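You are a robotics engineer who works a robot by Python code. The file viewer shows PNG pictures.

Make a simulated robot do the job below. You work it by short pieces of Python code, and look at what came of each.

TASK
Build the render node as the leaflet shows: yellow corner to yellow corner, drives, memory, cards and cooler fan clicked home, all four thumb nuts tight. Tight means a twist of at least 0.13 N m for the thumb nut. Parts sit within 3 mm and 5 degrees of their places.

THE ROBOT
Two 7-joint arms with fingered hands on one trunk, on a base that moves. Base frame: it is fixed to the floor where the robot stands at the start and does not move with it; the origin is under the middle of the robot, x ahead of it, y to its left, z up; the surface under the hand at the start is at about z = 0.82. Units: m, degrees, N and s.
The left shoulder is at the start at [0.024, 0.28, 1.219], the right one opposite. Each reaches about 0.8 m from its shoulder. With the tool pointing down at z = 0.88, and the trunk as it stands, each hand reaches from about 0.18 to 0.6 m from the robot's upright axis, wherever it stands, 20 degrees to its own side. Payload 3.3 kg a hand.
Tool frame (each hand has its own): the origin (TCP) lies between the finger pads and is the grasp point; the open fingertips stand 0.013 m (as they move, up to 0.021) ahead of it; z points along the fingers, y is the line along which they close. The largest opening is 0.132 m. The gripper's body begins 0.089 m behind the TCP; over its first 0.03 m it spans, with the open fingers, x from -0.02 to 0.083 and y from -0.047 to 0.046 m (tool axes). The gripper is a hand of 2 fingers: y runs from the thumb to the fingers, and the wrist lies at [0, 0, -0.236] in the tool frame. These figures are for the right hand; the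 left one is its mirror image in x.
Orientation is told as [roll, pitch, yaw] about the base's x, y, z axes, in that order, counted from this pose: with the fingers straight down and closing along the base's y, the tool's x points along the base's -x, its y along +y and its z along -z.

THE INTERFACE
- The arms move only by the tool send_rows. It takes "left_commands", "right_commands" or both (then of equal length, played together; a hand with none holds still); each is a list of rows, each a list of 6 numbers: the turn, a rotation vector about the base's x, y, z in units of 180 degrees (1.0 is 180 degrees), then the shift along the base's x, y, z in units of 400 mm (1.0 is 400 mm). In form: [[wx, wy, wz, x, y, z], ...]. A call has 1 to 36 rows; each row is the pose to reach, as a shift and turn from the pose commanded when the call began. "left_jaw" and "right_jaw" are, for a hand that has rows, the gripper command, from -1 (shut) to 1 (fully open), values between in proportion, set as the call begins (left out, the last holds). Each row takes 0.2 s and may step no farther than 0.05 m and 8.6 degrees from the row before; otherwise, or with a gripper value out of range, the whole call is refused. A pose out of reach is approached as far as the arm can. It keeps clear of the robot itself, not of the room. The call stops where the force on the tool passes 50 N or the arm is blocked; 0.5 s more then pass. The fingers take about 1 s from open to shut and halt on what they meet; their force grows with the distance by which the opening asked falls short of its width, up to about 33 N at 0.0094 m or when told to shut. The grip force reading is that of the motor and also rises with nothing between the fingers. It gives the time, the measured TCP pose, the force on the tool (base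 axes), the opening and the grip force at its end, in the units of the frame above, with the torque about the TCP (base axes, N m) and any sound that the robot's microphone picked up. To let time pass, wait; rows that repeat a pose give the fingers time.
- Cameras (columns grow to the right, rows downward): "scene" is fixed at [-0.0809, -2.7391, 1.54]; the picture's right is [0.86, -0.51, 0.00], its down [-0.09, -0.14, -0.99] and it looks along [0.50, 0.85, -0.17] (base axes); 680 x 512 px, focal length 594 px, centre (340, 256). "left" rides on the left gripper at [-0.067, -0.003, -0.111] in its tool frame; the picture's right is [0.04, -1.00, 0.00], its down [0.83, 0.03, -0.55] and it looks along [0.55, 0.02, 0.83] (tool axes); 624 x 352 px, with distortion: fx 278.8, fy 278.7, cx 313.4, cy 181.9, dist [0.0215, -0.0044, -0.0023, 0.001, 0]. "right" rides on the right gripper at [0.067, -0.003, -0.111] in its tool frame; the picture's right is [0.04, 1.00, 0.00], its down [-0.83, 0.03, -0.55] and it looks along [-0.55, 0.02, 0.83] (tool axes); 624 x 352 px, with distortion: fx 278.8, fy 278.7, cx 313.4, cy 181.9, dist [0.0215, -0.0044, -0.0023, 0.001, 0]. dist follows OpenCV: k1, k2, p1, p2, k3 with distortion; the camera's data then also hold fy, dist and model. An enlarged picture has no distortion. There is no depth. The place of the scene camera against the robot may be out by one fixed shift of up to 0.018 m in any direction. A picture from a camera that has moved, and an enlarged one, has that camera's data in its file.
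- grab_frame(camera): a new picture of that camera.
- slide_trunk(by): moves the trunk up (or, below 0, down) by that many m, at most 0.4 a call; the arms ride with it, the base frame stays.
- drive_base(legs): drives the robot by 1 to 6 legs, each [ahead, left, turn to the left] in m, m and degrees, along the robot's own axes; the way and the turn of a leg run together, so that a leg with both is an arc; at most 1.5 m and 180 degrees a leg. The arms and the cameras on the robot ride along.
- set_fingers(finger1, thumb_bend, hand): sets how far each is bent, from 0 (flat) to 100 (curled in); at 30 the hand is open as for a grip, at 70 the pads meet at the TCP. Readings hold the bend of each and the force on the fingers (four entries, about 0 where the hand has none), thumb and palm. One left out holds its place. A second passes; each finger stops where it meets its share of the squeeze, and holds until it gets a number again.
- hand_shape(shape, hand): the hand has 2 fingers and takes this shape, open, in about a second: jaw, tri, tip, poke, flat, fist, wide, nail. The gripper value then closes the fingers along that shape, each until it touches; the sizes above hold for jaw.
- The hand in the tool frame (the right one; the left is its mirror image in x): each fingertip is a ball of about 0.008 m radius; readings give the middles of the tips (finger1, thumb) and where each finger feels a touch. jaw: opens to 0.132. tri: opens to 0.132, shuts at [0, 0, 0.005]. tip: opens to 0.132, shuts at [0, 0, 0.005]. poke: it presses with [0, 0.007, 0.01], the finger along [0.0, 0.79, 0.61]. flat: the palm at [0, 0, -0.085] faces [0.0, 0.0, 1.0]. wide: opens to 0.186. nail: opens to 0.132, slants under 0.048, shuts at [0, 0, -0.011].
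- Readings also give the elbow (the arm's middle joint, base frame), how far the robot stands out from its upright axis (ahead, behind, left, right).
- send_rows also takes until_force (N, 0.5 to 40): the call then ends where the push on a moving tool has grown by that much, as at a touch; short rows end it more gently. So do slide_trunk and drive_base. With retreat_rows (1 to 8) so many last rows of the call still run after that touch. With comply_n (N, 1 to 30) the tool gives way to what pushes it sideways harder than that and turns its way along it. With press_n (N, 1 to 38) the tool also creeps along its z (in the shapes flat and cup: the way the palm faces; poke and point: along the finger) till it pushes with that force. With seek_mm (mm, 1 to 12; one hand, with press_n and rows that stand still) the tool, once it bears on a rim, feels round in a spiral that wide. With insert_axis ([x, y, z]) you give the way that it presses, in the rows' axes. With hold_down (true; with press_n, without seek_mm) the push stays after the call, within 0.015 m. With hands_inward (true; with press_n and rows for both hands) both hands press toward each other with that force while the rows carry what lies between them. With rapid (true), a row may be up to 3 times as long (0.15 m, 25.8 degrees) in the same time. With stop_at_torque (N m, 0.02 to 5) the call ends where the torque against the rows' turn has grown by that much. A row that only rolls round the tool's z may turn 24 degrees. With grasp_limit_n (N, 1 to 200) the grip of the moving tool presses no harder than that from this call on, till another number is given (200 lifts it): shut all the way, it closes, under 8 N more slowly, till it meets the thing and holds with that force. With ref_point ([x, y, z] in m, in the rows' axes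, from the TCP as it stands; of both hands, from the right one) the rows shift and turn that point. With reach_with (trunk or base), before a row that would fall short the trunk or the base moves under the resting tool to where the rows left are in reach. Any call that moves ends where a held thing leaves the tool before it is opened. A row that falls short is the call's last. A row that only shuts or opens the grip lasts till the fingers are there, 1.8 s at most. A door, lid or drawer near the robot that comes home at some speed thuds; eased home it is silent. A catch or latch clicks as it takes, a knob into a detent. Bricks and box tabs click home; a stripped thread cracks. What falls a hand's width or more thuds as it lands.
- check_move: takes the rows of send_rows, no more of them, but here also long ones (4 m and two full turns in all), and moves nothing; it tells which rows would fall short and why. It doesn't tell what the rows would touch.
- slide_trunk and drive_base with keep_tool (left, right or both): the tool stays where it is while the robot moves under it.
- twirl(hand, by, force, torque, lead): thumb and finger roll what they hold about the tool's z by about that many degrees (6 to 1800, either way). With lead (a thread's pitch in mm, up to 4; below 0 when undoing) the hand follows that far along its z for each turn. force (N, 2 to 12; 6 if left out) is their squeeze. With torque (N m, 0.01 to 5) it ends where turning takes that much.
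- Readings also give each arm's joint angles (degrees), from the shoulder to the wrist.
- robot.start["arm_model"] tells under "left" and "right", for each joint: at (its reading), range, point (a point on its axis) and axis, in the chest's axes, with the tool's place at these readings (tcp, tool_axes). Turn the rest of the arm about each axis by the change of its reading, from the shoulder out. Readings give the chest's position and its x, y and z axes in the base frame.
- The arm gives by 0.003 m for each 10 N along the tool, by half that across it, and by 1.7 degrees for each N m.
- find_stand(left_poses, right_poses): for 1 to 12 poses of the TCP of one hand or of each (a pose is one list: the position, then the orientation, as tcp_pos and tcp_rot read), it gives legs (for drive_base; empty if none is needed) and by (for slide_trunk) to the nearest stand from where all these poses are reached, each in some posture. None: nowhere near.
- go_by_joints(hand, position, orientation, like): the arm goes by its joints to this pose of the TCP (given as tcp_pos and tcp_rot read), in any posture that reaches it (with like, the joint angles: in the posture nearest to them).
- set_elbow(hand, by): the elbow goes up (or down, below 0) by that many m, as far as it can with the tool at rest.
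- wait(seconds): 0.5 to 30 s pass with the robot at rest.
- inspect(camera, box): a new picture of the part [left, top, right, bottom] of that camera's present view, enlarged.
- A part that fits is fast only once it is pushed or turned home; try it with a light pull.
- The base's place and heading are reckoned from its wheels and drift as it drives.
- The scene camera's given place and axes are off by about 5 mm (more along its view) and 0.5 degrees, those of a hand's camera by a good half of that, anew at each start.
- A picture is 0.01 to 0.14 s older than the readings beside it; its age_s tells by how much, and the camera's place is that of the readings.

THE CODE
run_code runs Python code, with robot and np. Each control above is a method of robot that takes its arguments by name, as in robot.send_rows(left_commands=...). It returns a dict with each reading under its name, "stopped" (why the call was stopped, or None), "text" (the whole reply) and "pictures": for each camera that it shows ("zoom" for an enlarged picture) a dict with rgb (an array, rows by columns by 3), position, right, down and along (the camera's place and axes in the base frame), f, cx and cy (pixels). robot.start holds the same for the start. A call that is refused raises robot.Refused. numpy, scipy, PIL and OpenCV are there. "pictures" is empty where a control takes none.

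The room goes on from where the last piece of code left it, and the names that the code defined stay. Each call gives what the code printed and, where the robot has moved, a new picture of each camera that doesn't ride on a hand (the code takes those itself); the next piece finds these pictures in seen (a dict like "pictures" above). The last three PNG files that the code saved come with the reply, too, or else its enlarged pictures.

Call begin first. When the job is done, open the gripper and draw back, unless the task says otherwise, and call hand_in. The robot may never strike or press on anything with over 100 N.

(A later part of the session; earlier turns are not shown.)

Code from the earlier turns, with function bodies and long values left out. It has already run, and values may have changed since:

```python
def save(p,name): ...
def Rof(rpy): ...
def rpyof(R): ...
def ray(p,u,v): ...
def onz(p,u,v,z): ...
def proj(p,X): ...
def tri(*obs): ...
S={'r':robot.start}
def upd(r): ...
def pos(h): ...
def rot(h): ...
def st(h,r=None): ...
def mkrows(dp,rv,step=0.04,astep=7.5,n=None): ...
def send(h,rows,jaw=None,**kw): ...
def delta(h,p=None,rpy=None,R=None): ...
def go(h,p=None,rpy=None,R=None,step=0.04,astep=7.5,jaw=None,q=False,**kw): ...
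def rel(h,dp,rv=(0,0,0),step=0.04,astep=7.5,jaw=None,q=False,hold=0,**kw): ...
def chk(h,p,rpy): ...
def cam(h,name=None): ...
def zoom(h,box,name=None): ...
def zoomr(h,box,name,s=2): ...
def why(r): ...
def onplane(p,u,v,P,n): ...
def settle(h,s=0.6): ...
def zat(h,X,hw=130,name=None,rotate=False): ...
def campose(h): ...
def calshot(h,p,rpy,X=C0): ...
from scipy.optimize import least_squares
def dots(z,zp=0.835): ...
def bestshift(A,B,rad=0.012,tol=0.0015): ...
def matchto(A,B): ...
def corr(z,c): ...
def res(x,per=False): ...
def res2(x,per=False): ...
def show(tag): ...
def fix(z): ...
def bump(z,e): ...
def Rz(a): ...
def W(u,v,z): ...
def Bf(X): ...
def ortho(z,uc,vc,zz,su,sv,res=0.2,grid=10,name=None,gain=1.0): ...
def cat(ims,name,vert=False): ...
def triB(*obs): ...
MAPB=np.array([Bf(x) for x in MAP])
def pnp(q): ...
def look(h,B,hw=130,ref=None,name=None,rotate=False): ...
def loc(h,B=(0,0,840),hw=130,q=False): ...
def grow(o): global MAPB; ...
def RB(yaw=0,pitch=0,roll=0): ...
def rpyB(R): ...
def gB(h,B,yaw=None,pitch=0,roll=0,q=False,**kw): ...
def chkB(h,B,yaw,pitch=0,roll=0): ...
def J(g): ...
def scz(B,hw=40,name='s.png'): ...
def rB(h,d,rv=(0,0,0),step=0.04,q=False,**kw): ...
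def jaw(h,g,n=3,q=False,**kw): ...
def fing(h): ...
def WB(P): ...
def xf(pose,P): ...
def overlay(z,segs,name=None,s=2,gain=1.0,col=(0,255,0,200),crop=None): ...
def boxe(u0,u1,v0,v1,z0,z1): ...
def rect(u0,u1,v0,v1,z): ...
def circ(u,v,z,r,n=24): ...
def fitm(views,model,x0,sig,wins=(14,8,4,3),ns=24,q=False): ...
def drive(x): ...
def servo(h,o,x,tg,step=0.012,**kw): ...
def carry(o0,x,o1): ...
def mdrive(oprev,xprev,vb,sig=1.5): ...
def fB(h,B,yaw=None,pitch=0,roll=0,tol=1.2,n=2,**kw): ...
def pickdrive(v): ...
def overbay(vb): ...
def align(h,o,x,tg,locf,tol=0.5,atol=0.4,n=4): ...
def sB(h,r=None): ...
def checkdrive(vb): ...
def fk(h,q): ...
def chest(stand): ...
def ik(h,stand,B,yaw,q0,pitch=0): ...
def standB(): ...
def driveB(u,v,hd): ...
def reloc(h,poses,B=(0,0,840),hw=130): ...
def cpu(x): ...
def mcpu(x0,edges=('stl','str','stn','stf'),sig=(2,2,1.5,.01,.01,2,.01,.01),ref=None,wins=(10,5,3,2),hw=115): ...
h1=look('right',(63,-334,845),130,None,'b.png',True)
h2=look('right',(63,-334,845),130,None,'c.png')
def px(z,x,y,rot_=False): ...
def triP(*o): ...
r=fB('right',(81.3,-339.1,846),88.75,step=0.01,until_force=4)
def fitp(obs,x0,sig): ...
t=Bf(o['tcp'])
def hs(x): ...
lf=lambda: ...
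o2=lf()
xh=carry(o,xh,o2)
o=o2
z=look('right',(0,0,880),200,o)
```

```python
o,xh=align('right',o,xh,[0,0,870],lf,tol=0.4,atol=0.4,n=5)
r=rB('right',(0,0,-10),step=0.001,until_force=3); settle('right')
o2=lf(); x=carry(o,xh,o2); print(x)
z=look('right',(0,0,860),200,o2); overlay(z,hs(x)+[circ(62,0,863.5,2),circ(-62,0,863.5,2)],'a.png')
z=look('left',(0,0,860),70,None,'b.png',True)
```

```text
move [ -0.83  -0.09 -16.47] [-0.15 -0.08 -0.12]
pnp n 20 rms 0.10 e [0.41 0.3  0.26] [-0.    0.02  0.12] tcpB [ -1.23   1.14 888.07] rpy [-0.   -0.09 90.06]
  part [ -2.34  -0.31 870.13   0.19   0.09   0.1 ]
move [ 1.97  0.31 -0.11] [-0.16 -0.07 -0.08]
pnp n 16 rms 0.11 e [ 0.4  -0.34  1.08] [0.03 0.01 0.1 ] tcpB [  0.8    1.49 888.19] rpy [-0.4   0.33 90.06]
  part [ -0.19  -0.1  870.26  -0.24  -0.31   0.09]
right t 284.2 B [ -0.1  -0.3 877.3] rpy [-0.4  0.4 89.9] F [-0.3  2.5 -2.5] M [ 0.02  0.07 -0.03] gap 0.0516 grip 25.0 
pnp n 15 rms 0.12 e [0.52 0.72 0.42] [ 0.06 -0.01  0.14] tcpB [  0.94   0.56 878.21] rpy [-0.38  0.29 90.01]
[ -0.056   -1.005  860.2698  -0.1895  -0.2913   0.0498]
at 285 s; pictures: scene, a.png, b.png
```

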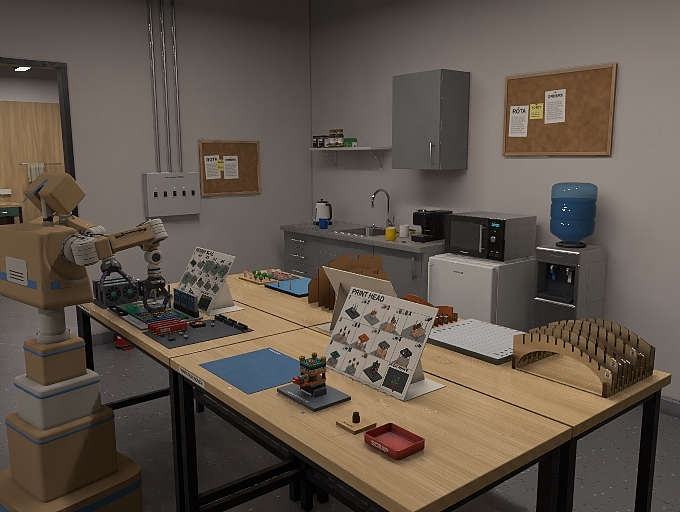

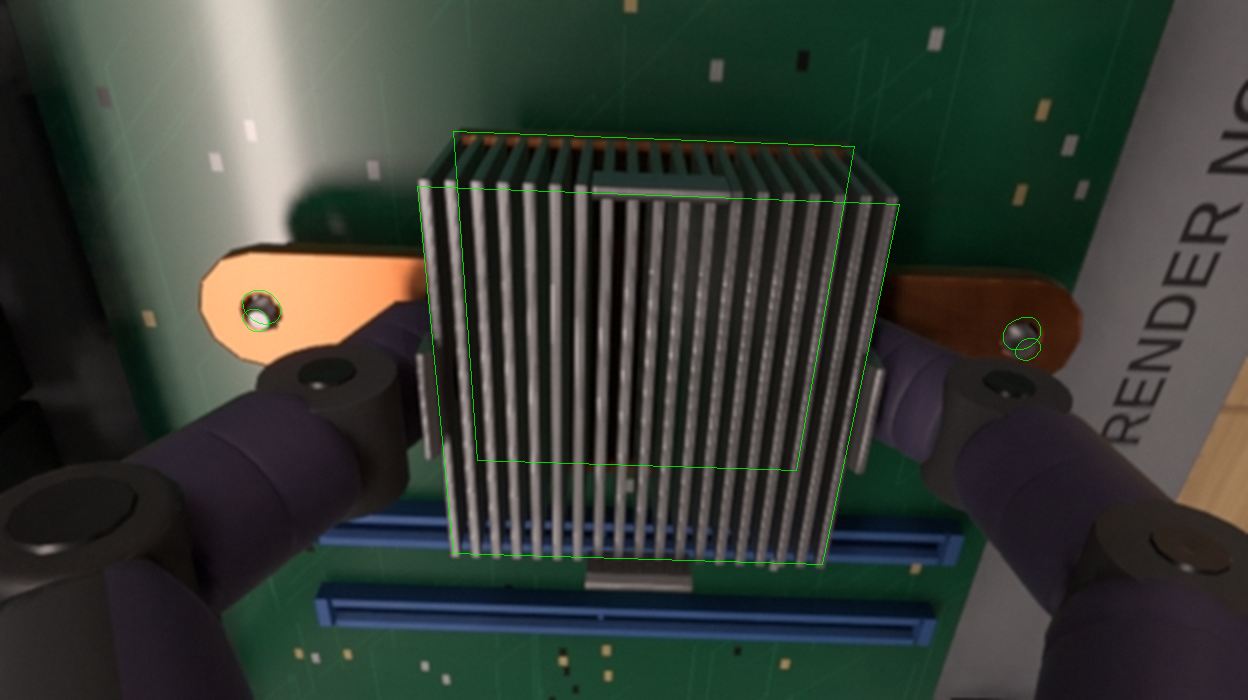

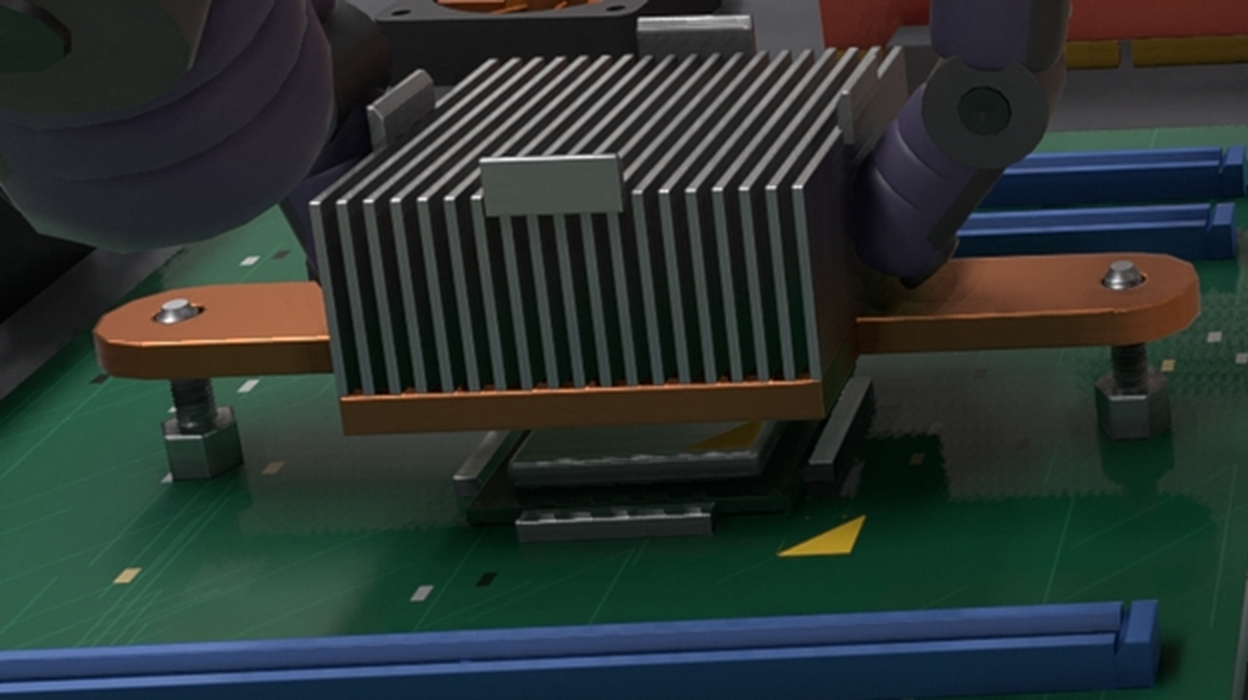

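```python
r=rB('right',(0,0.8,-14),step=0.001,until_force=5); settle('right'); sB('right')
o2=lf(); x=carry(o,xh,o2); print(x)
z=look('left',(0,0,855),70,None,'b.png',True)
```

```text
right t 288.3 B [  0.4   1.2 869.4] rpy [-0.3  0.3 89.9] F [-0.2  1.1 -0.8] M [0.03 0.07 0.  ] gap 0.0516 grip 25.0 ['stopped in row 15  (touch)']
right t 288.9 B [  0.4   1.2 869.4] rpy [-0.3  0.3 89.9] F [-0.   2.1 -0.2] M [-0.04  0.03  0.  ] gap 0.0516 grip 24.8 
pnp n 14 rms 0.12 e [0.52 0.27 0.11] [-0.01 -0.    0.09] tcpB [  1.14   1.03 868.59] rpy [-0.3   0.3  90.01]
[  0.1218  -0.543  850.6543  -0.2047  -0.215    0.0419]
at 289 s; pictures: scene, b.png
```

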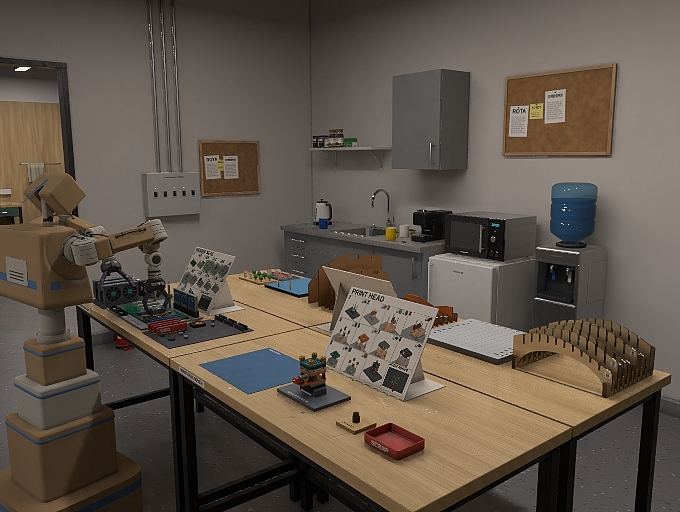

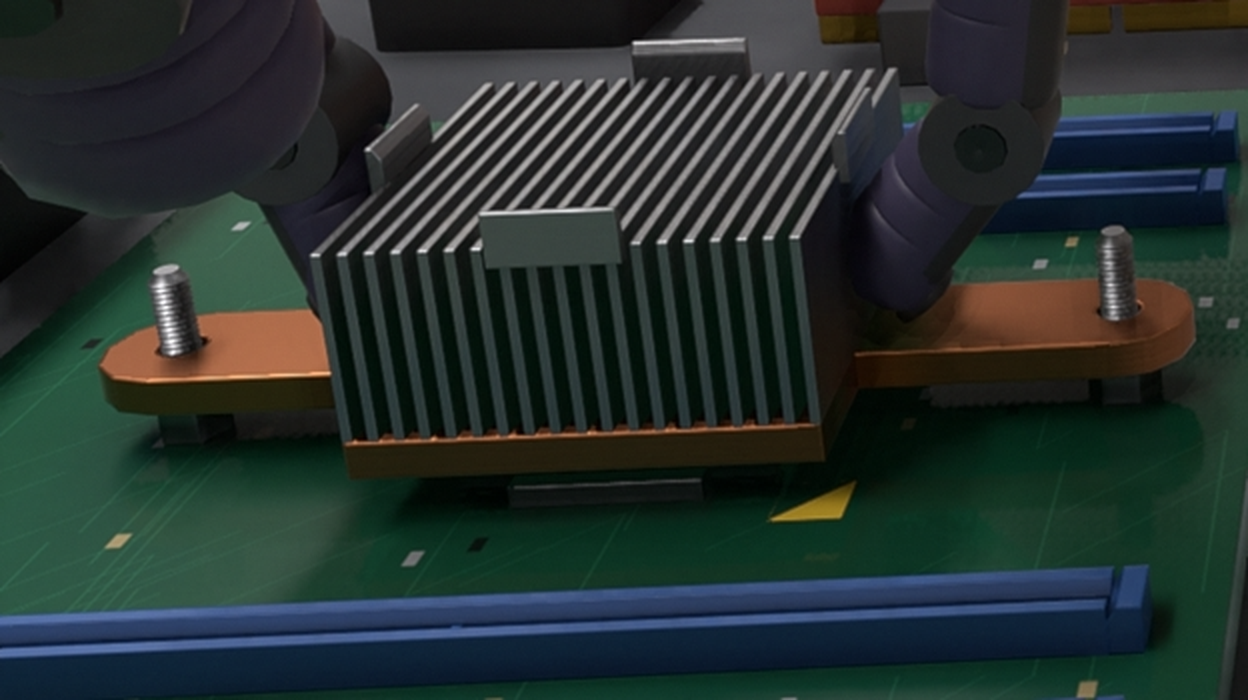

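```python
jaw('right',75,3); rB('right',(0,0,55),step=0.012,q=True); settle('right')
o=loc('right',(0,-15,840),200); z=look('right',(0,0,860),160,o); overlay(z,hs([0,0,850.7,0,0,0])+[circ(62,0,863.5,2),circ(-62,0,863.5,2)],'c.png')
gB('right',(-10,-300,930),90,q=True); upd(robot.hand_shape(shape='tip',hand='right')); jaw('right',60,2,q=True); fing('right')
gB('right',(-22,-345,890),90); settle('right'); n1=look('right',(-22,-338,835),110)
gB('right',(-28,-338,890),0); settle('right'); n2=look('right',(-22,-338,835),130,None,'b.png',True)
cat([ortho(c,-22,-338,835,36,90,res=0.1,grid=5,gain=1.2) for c in (n1,n2)],'a.png',True)
```

```text
right t 290.4 B [  1.9  -0.7 868.2] rpy [-0.3  0.3 90. ] F [-0.5  0.4  0.3] M [ 0.04 -0.03 -0.01] gap 0.0746 grip 0.0 
pnp n 24 rms 0.11 e [ 0.12  0.05 -0.09] [ 0.03 -0.01  0.12] tcpB [ -0.53   0.45 922.5 ] rpy [-0.32  0.3  90.08]
{'right_finger_gap': 0.0592, 'right_bend': [52.0, 52.0], 'right_finger forces': [0.0, 0.0, 0.0, 0.0, 0.0, 0.1], 'right_fingertips': [[-0.0002, 0.0375, 0.0051], [-0.0002, -0.0382, 0.0058]], 'right_touch': [[0.0002, 0.0306, 0.0047], [0.0005, -0.0291, 0.004]]}
right t 299.5 B [ -23.5 -344.3  888.8] rpy [ 0.   0.  89.6] F [-0.6  0.1  0.3] M [-0.03 -0.03  0.03] gap 0.0598 grip 0.0 
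right t 302.9 B [ -27.6 -334.7  889.9] rpy [-0.   0.1  0. ] F [ 0.7 -1.   0.4] M [0.03 0.04 0.01] gap 0.0598 grip 0.0
at 303 s; pictures: scene, c.png, b.png, a.png
```

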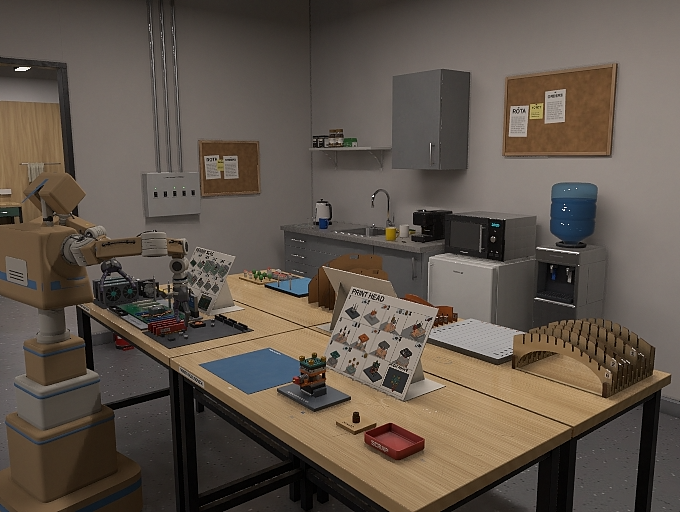

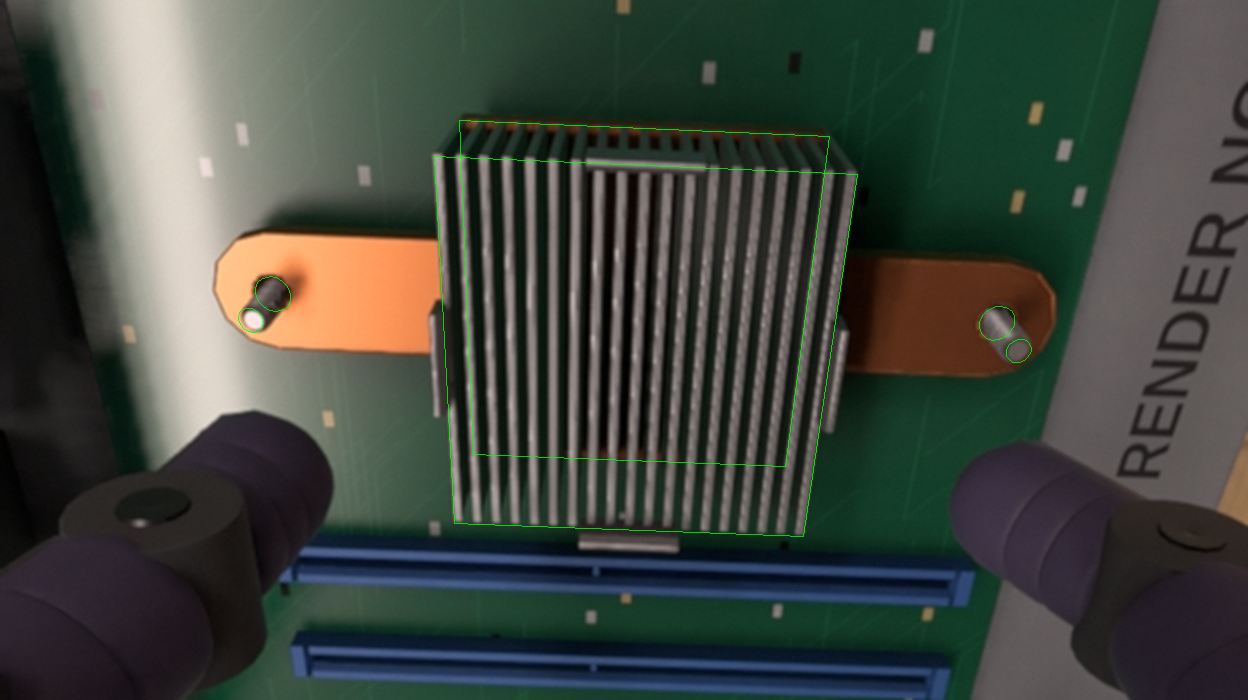

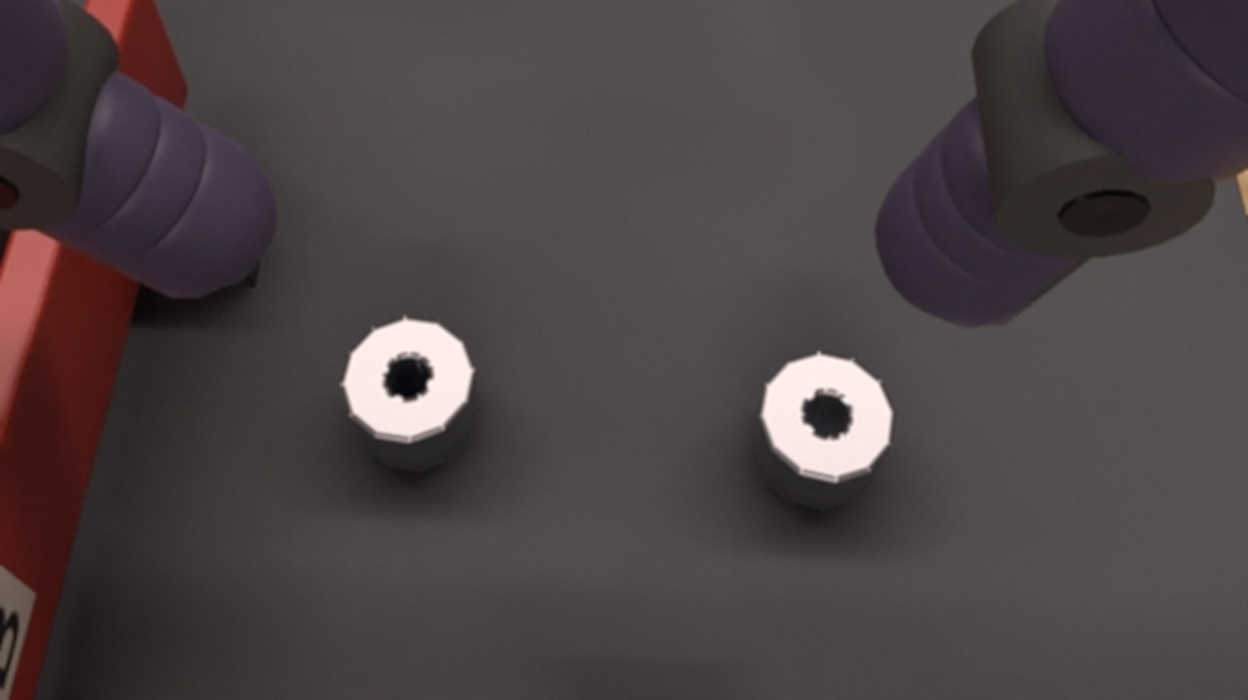

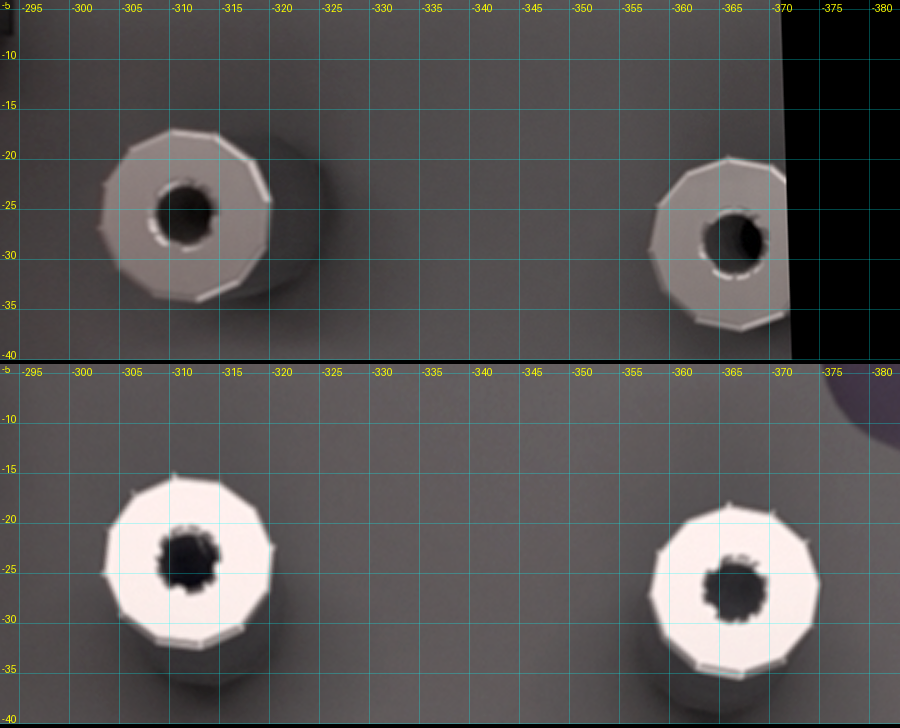

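```python
def nutm(x):
    e={}
    for nm,r,n in (('o',8.3,16),('i',3.05,12)):
        c=xf(x,circ(0,0,0,r,n))
        for i in range(n): e[nm+str(i)]=(c[i],c[i+1])
    return e
def mnut(h,x0,sig=(2,2,0.7,.01,.01,.01),ref=None,hw=62,edges=None,wins=(12,8,5,4),name='a.png'):
    z=look(h,x0[:3],hw,ref); e=edges or ['o%d'%i for i in range(16)]
    x=fitm([(z,e)],nutm,x0,sig,wins=wins,ns=5,q=True); print('nut',x.round(2),'tcp',Bf(z['tcp']).round(2))
    overlay(z,list(nutm(x).values())+[xf(x,circ(0,0,-12,8.3))],name,gain=1.2); return z,x
jaw('right',32,2,q=True)
fB('right',(-27.5,-366.6,855),0); settle('right')
o,xn=mnut('right',np.array([-27.5,-366.6,835.3,0,0,0]),wins=(20,12,6,4))
```

```text
right t 306.7 B [ -27.1 -365.   856.1] rpy [0.1 0.1 0.1] F [ 0.7  0.3 -0.3] M [ 0.02 -0.02  0.04] gap 0.0302 grip 0.0 
nut [ -25.06 -365.58  834.61    0.      0.     -0.  ] tcp [ -26.71 -364.25  856.25]
at 307 s; pictures: scene, a.png
```

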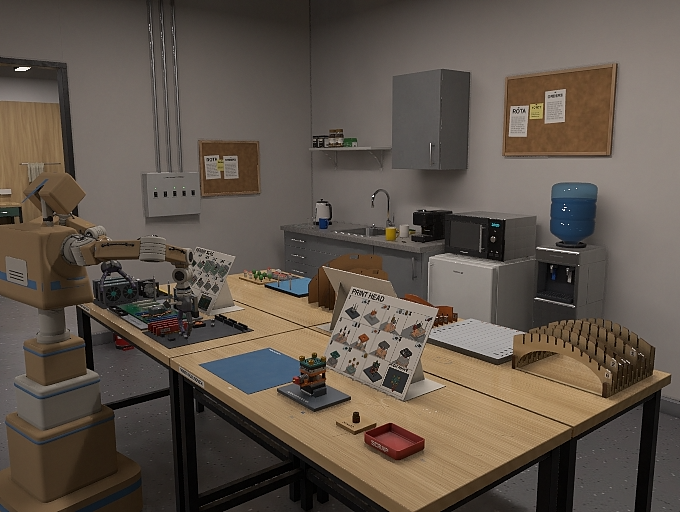

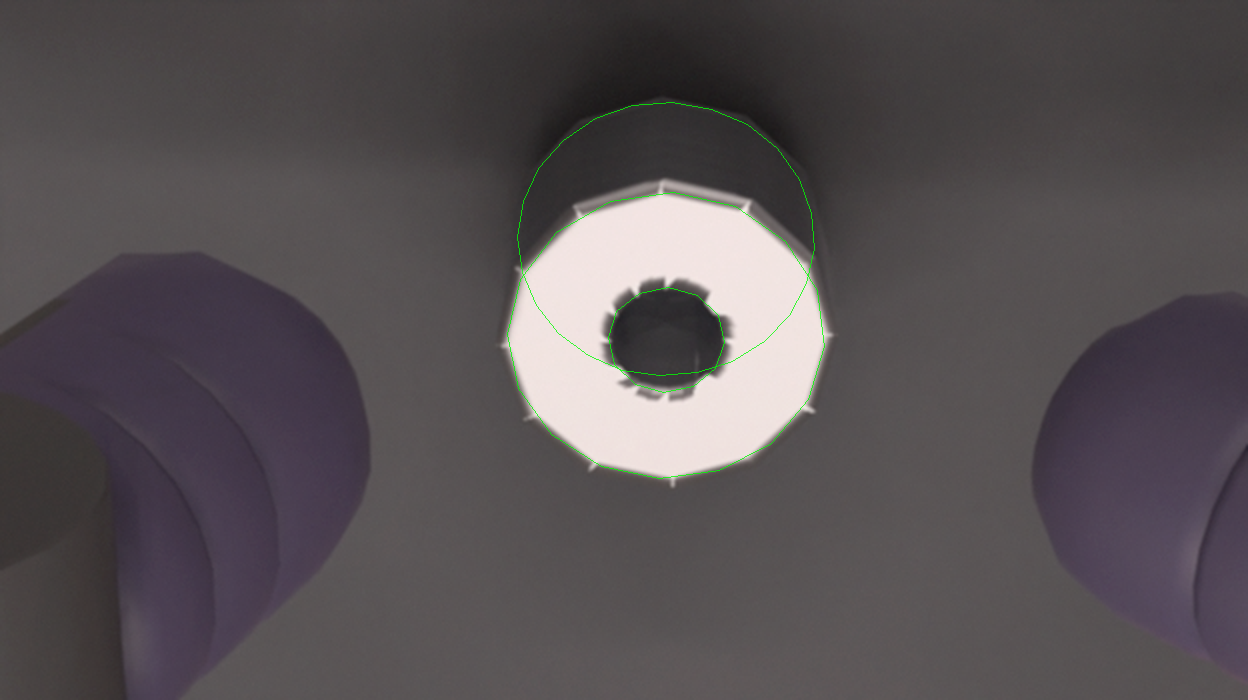

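```python
def tips(h,z):
    T=np.array(S['r'][h+'_fingertips']); return np.array([Bf(z['tcp']+z['R']@t) for t in T])
def ball(z,c,r=8):
    d=c-Bf(z['position']); d/=np.linalg.norm(d); a=np.cross(d,[0,0,1.]); a/=np.linalg.norm(a); b=np.cross(d,a)
    return [c+r*(np.cos(t)*a+np.sin(t)*b) for t in np.linspace(0,2*np.pi,37)]
z=look('right',(-27,-365,846),90); T=tips('right',z); print(T,S['r']['right_fingertips'])
overlay(z,[ball(z,c) for c in T],'a.png',gain=1.5)
```

```text
[[ -26.4983 -340.5444  850.258 ]
 [ -27.2111 -388.0478  851.5519]] [[-0.0003, 0.0237, 0.006], [0.0006, -0.0238, 0.0047]]
at 307 s; pictures: a.png
```

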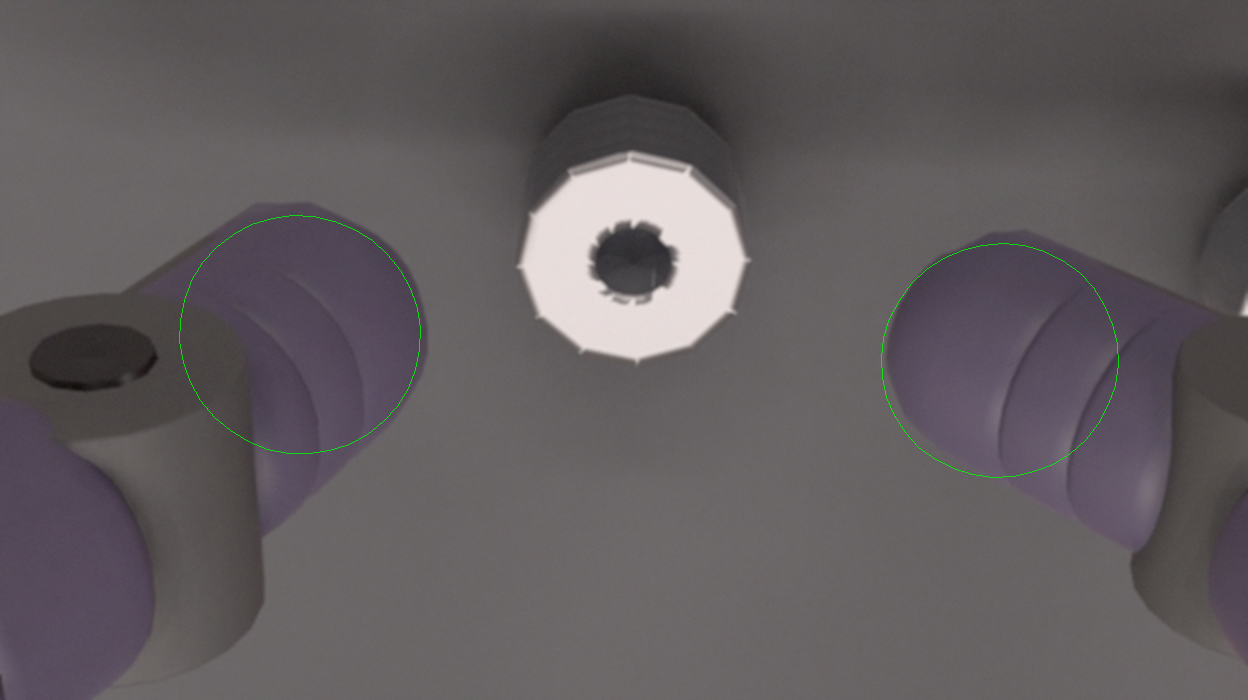

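```python
d=np.r_[xn[:2],838]-Bf(o['tcp']); r=rB('right',d,step=0.003,until_force=2); settle('right')
o,xn=mnut('right',xn,sig=(2,2,0.3,.01,.01,.01),wins=(20,12,6,4)); fing('right')
```

```text
right t 309.5 B [ -24.6 -367.2  838.9] rpy [-0.  -0.1  0.2] F [-0.  -0.3 -0.3] M [ 0.01 -0.03  0.01] gap 0.0302 grip 0.1 ['stopped in row 7 ( (touch)']
nut [ -25.19 -366.17  834.65    0.      0.     -0.  ] tcp [ -24.32 -366.97  839.42]
{'right_finger_gap': 0.0302, 'right_bend': [60.0, 61.0], 'right_finger forces': [0.0, 0.0, 0.0, 0.1, 0.0, 0.0], 'right_fingertips': [[-0.0003, 0.0237, 0.006], [0.0006, -0.0238, 0.0047]], 'right_touch': [[0.0002, 0.0306, 0.0047], [0.0005, -0.0291, 0.004]]}
at 310 s; pictures: scene, a.png
```

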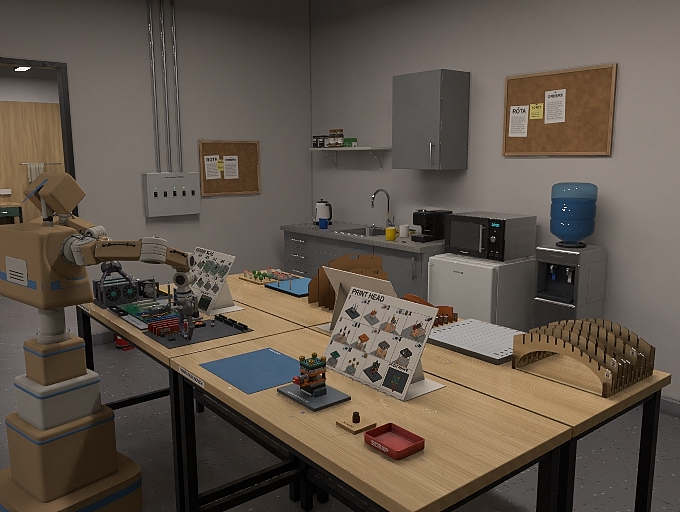

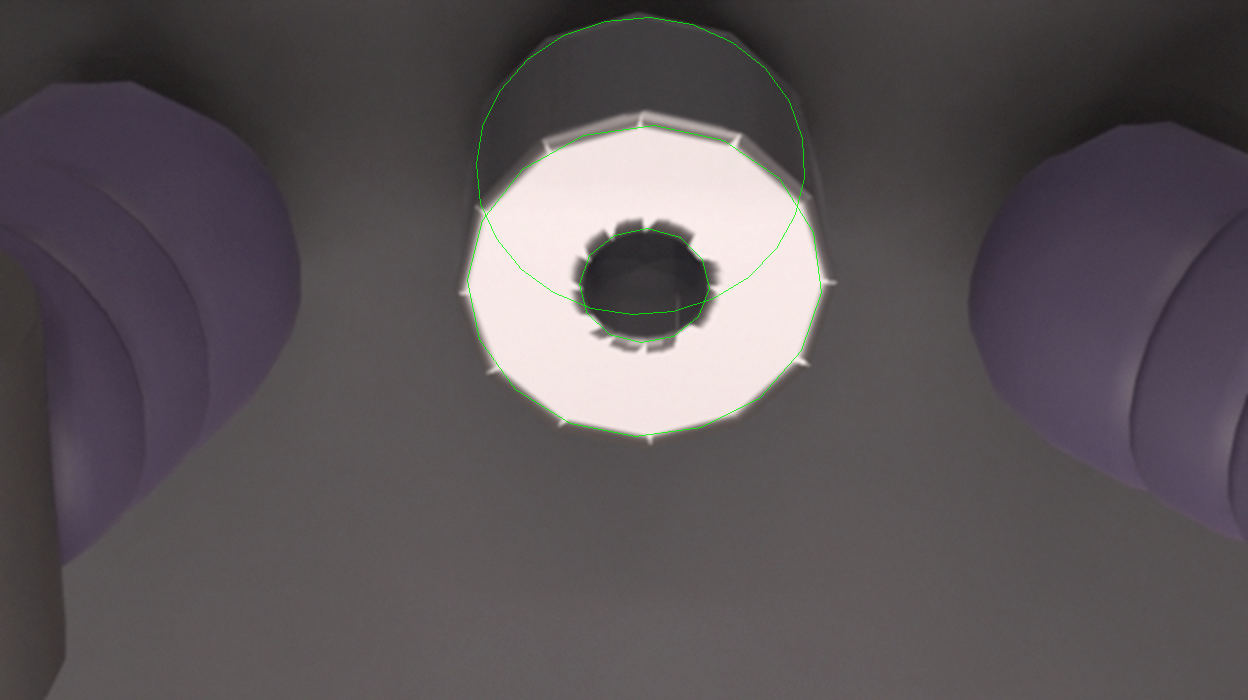

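```python
rB('right',(-0.8,0.7,-0.8),step=0.0005)
fing('right')
jaw('right',0,4,grasp_limit_n=6); fing('right')
o,xn=mnut('right',xn,sig=(2,2,0.3,.01,.01,.01),wins=(12,6,4),edges=['o%d'%i for i in (0,1,2,13,14,15,6,7,8,9)]); scz((-25,-366,838),14,'b.png')
```

```text
right t 310.9 B [ -25.3 -366.8  839. ] rpy [-0.  -0.1  0.2] F [ 0.3 -0.7  3. ] M [-0.03  0.02 -0.01] gap 0.0307 grip 0.0 
{'right_finger_gap': 0.0307, 'right_bend': [61.0, 61.0], 'right_finger forces': [0.9, 0.0, 0.1, 0.0, 1.4, 0.1], 'right_fingertips': [[-0.0001, 0.023, 0.0051], [0.0006, -0.0238, 0.0047]], 'right_touch': [[0.0005, 0.0216, 0.0144], [-0.0003, -0.027, 0.014]]}
right t 312.2 B [ -25.4 -366.6  838.8] rpy [-0.1  0.   0.2] F [-0.1  0.9  2.2] M [-0.02 -0.03  0.  ] gap 0.0125 grip 6.0 
{'right_finger_gap': 0.0125, 'right_bend': [66.0, 66.0], 'right_finger forces': [5.2, 0.0, 0.0, 0.0, 6.4, 0.0], 'right_fingertips': [[0.0005, 0.0142, 0.0043], [-0.0012, -0.0152, 0.0053]], 'right_touch': [[0.0004, 0.0091, 0.0062], [0.0002, -0.0106, 0.0073]]}
nut [ -25.12 -365.3   834.43    0.      0.     -0.  ] tcp [ -25.79 -365.81  838.57]
at 312 s; pictures: scene, a.png, b.png
```

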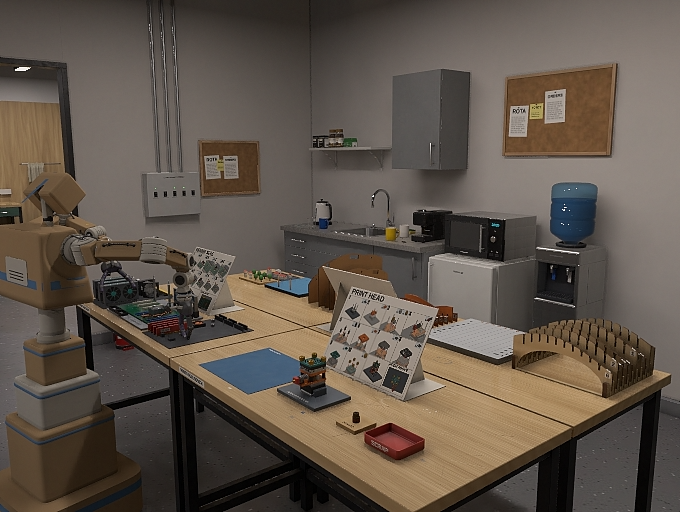

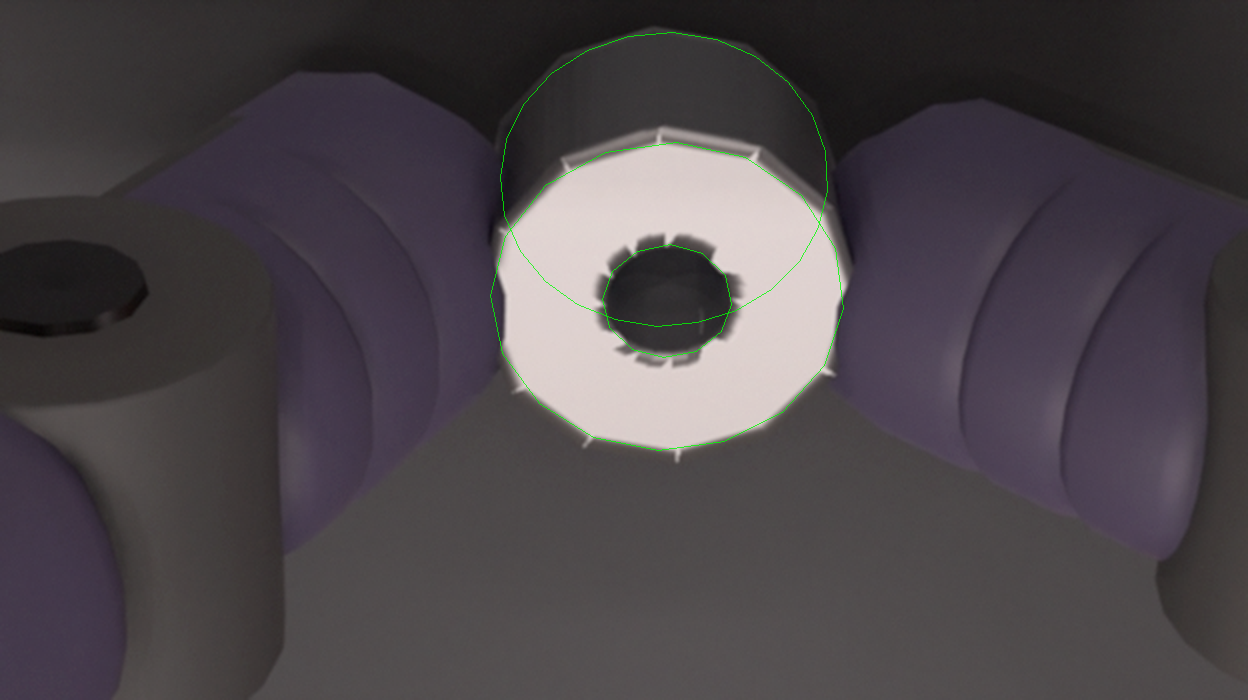

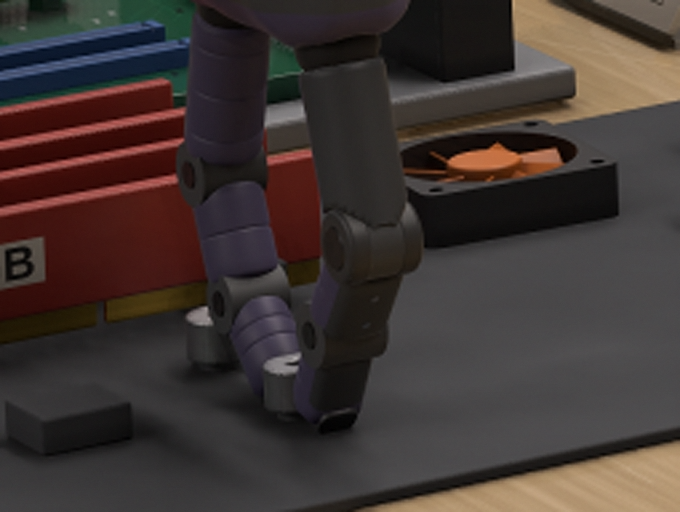

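```python
rB('right',(0,0,8),step=0.002); fing('right')
rB('right',(0,0,55),step=0.012,q=True); gB('right',(-62,-100,900),0,step=0.02,q=True); fB('right',(-62,0,892),0,step=0.015); settle('right'); fing('right')
lf=lambda: loc('right',(-50,0,840),230)
o2=lf(); xn=carry(o,xn,o2); o=o2; print(xn)
o,xn=mnut('right',xn,sig=(2,2,0.5,.01,.01,.01),wins=(12,6,4),edges=['o%d'%i for i in (0,1,2,13,14,15,6,7,8,9)],ref=o)
z=look('left',(-62,0,875),55,None,'b.png',True)
```

```text
right t 313.5 B [ -27.1 -365.9  847. ] rpy [-0.  -0.1  0.2] F [ 0.3 -0.1  0.4] M [-0.05  0.01 -0.02] gap 0.0127 grip 5.9 
{'right_finger_gap': 0.0127, 'right_bend': [67.0, 66.0], 'right_finger forces': [5.1, 0.0, 0.1, 0.0, 5.2, 0.0], 'right_fingertips': [[0.0005, 0.0142, 0.0043], [-0.0012, -0.0152, 0.0053]], 'right_touch': [[0.0002, 0.0079, 0.0049], [-0.0001, -0.0077, 0.0051]]}
right t 322.1 B [-61.9   1.4 892.3] rpy [-0.3 -0.  -0.4] F [-0.9  0.  -0.1] M [-0.   -0.01  0.  ] gap 0.0127 grip 5.6 
{'right_finger_gap': 0.0127, 'right_bend': [67.0, 66.0], 'right_finger forces': [5.2, 0.1, 0.0, 0.0, 5.3, 0.0], 'right_fingertips': [[0.0005, 0.0142, 0.0043], [-0.0012, -0.0152, 0.0053]], 'right_touch': [[0.0, 0.0077, 0.0056], [0.0006, -0.0083, 0.0051]]}
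pnp n 16 rms 0.12 e [0.96 0.11 1.2 ] [-0.02 -0.01  0.11] tcpB [-61.84   1.05 893.54] rpy [-0.21 -0.   -0.29]
[-61.1597   1.5466 889.4092  -0.1633  -0.0278  -0.4976]
nut [-60.99   1.4  889.46  -0.16  -0.03  -0.5 ] tcp [-61.84   1.05 893.54]
at 323 s; pictures: scene, a.png, b.png
```

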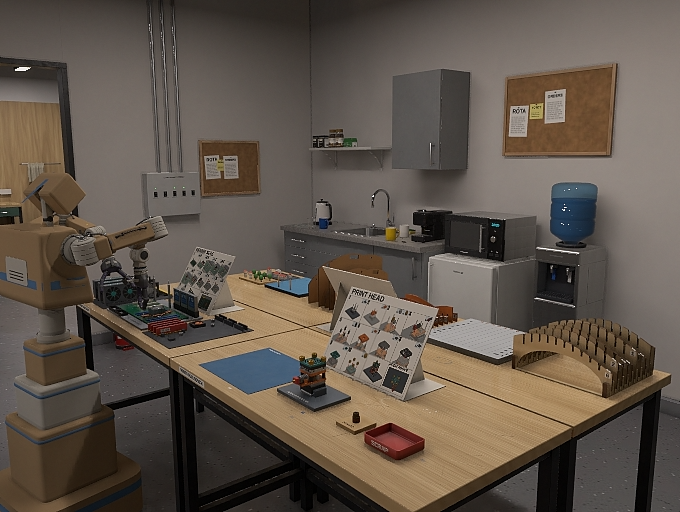

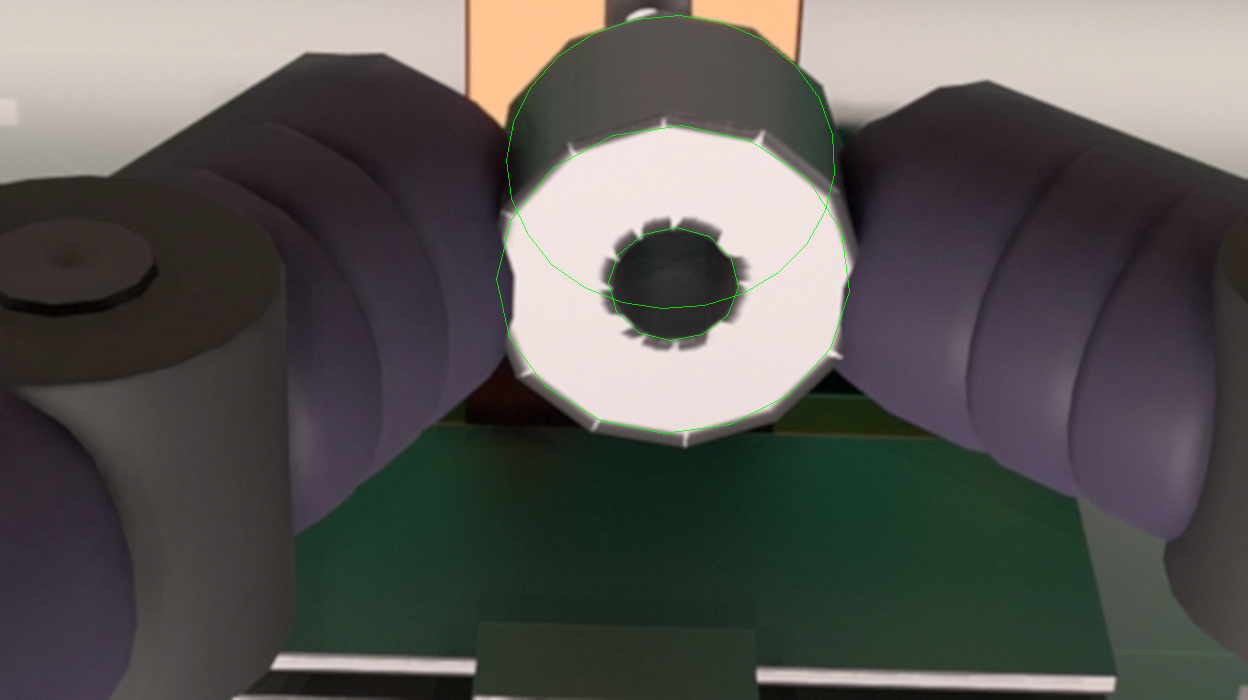

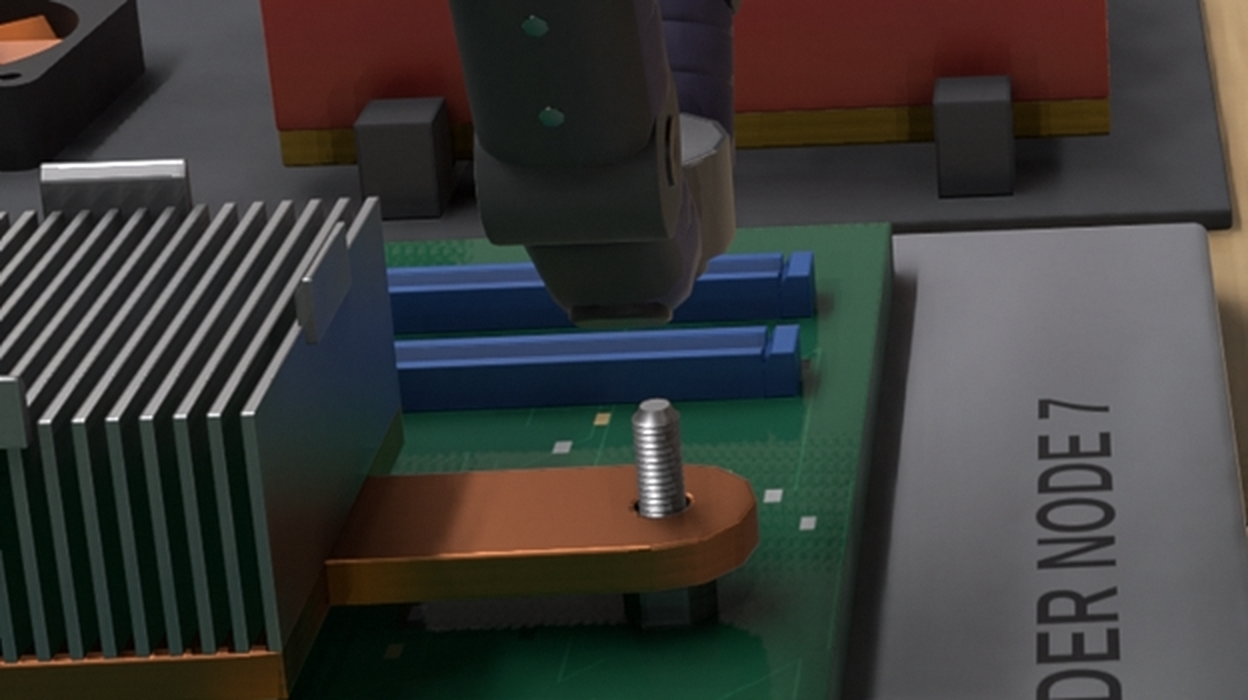

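```python
gB('left',(-135,125,935),125,35); 
xn[5]=0
o,xn=align('right',o,xn,[-62,0,877.5],lf,tol=0.35,atol=0.6,n=6)
z=look('left',(-62,0,868),52,None,'b.png',True)
```

```text
left t 325.0 B [-135.4  123.3  935.9] rpy [ -0.2  35.1 125.1] F [-0.4 -0.7 -0.4] M [-0.02  0.01 -0.01] gap 0.1322 grip 0.1 
move [ -1.01  -1.41 -11.96] [0.16 0.03 0.  ]
pnp n 12 rms 0.22 e [-0.09 -1.15  0.12] [-0.05  0.01  0.08] tcpB [-62.71  -2.25 882.23] rpy [-0.15  0.02 -0.27]
  part [-61.86  -1.9  878.14  -0.1   -0.01   0.02]
move [-0.12  1.61 -0.55] [ 0.09  0.01 -0.01]
pnp n 12 rms 0.25 e [0.93 0.13 0.6 ] [-0.02 -0.    0.06] tcpB [-63.23  -0.4  882.05] rpy [-0.19 -0.   -0.29]
  part [-62.38  -0.04 877.96  -0.14  -0.03  -0.  ]
move [ 0.32  0.03 -0.39] [0.12 0.02 0.  ]
pnp n 15 rms 0.24 e [0.94 0.11 0.56] [-0.03  0.    0.07] tcpB [-62.76  -0.69 881.66] rpy [-0.19  0.01 -0.29]
  part [-61.91  -0.34 877.58  -0.14  -0.02  -0.  ]
at 329 s; pictures: scene, b.png
```

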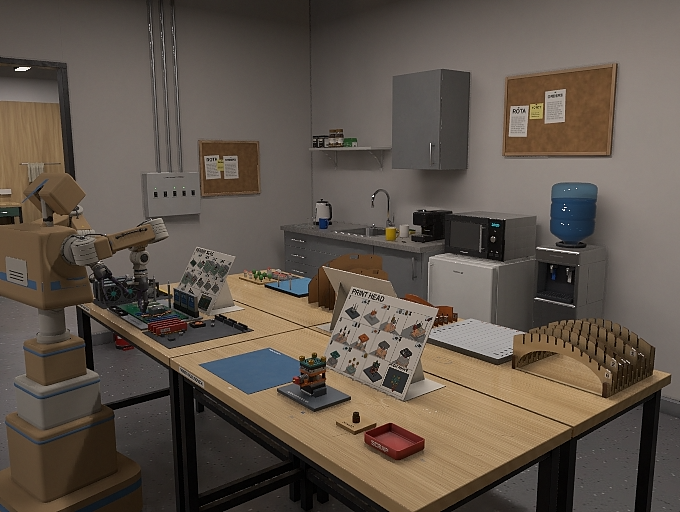

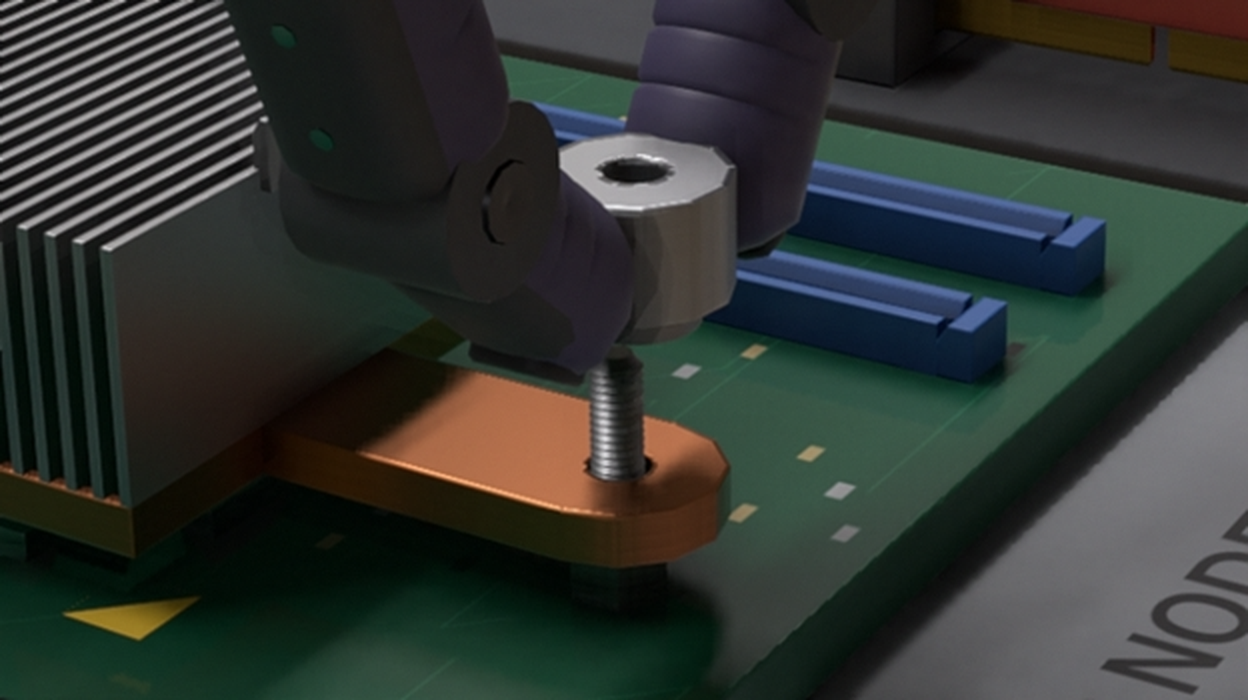

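```python
def pnpL(q,sr=0.5,sp=0.006,rad=0.02):
    M=WB(MAPB); d,_=dots(q,M[0,2]); sc,s=bestshift(d[:,2:],M[:,:2],rad=rad,tol=0.002)
    ok,j,A2,s=matchto(d[:,2:]+s,M[:,:2]); X=M[j[ok]]; uv=d[ok,:2]
    def f(e): return np.r_[((proj(bump(q,e),X)-uv)/0.3).ravel(),e[3:]/np.radians(sr),e[:3]/sp]
    s=least_squares(f,np.zeros(6),loss='soft_l1',f_scale=1.5,x_scale=0.001)
    o=bump(q,s.x); o['e']=s.x; o['X']=X; o['uv']=uv; print('L pnp',ok.sum(),len(d),'rms %.2f'%(np.std(s.fun[:-6])*.3),(s.x[:3]*1000).round(1),np.degrees(s.x[3:]).round(2)); return o
zl=look('left',(-20,50,840),120); ol=pnpL(zl)
zb=look('left',(-62,0,868),52,ol)
overlay(ol,[circ(m[0],m[1],m[2],2.5,8) for m in MAPB],'a.png')
zr=look('right',xn[:3],62,o)
print('stud seen at',(np.array([623,351])-proj(zb,W(-62,0,863.5))[0])*2+.5)
uv=proj(zr,W(*xn[:3]))[0]; print(triP((zr,*uv),px(zb,635,170,1)))
```

```text
L pnp 21 31 rms 0.08 [-2.7  4.1 -1.3] [ 0.21  0.08 -0.02]
stud seen at [618.342  352.5063]
(array([-63.71,  -0.45, 880.71]), [0.01, 0.01])
at 329 s; pictures: a.png
```

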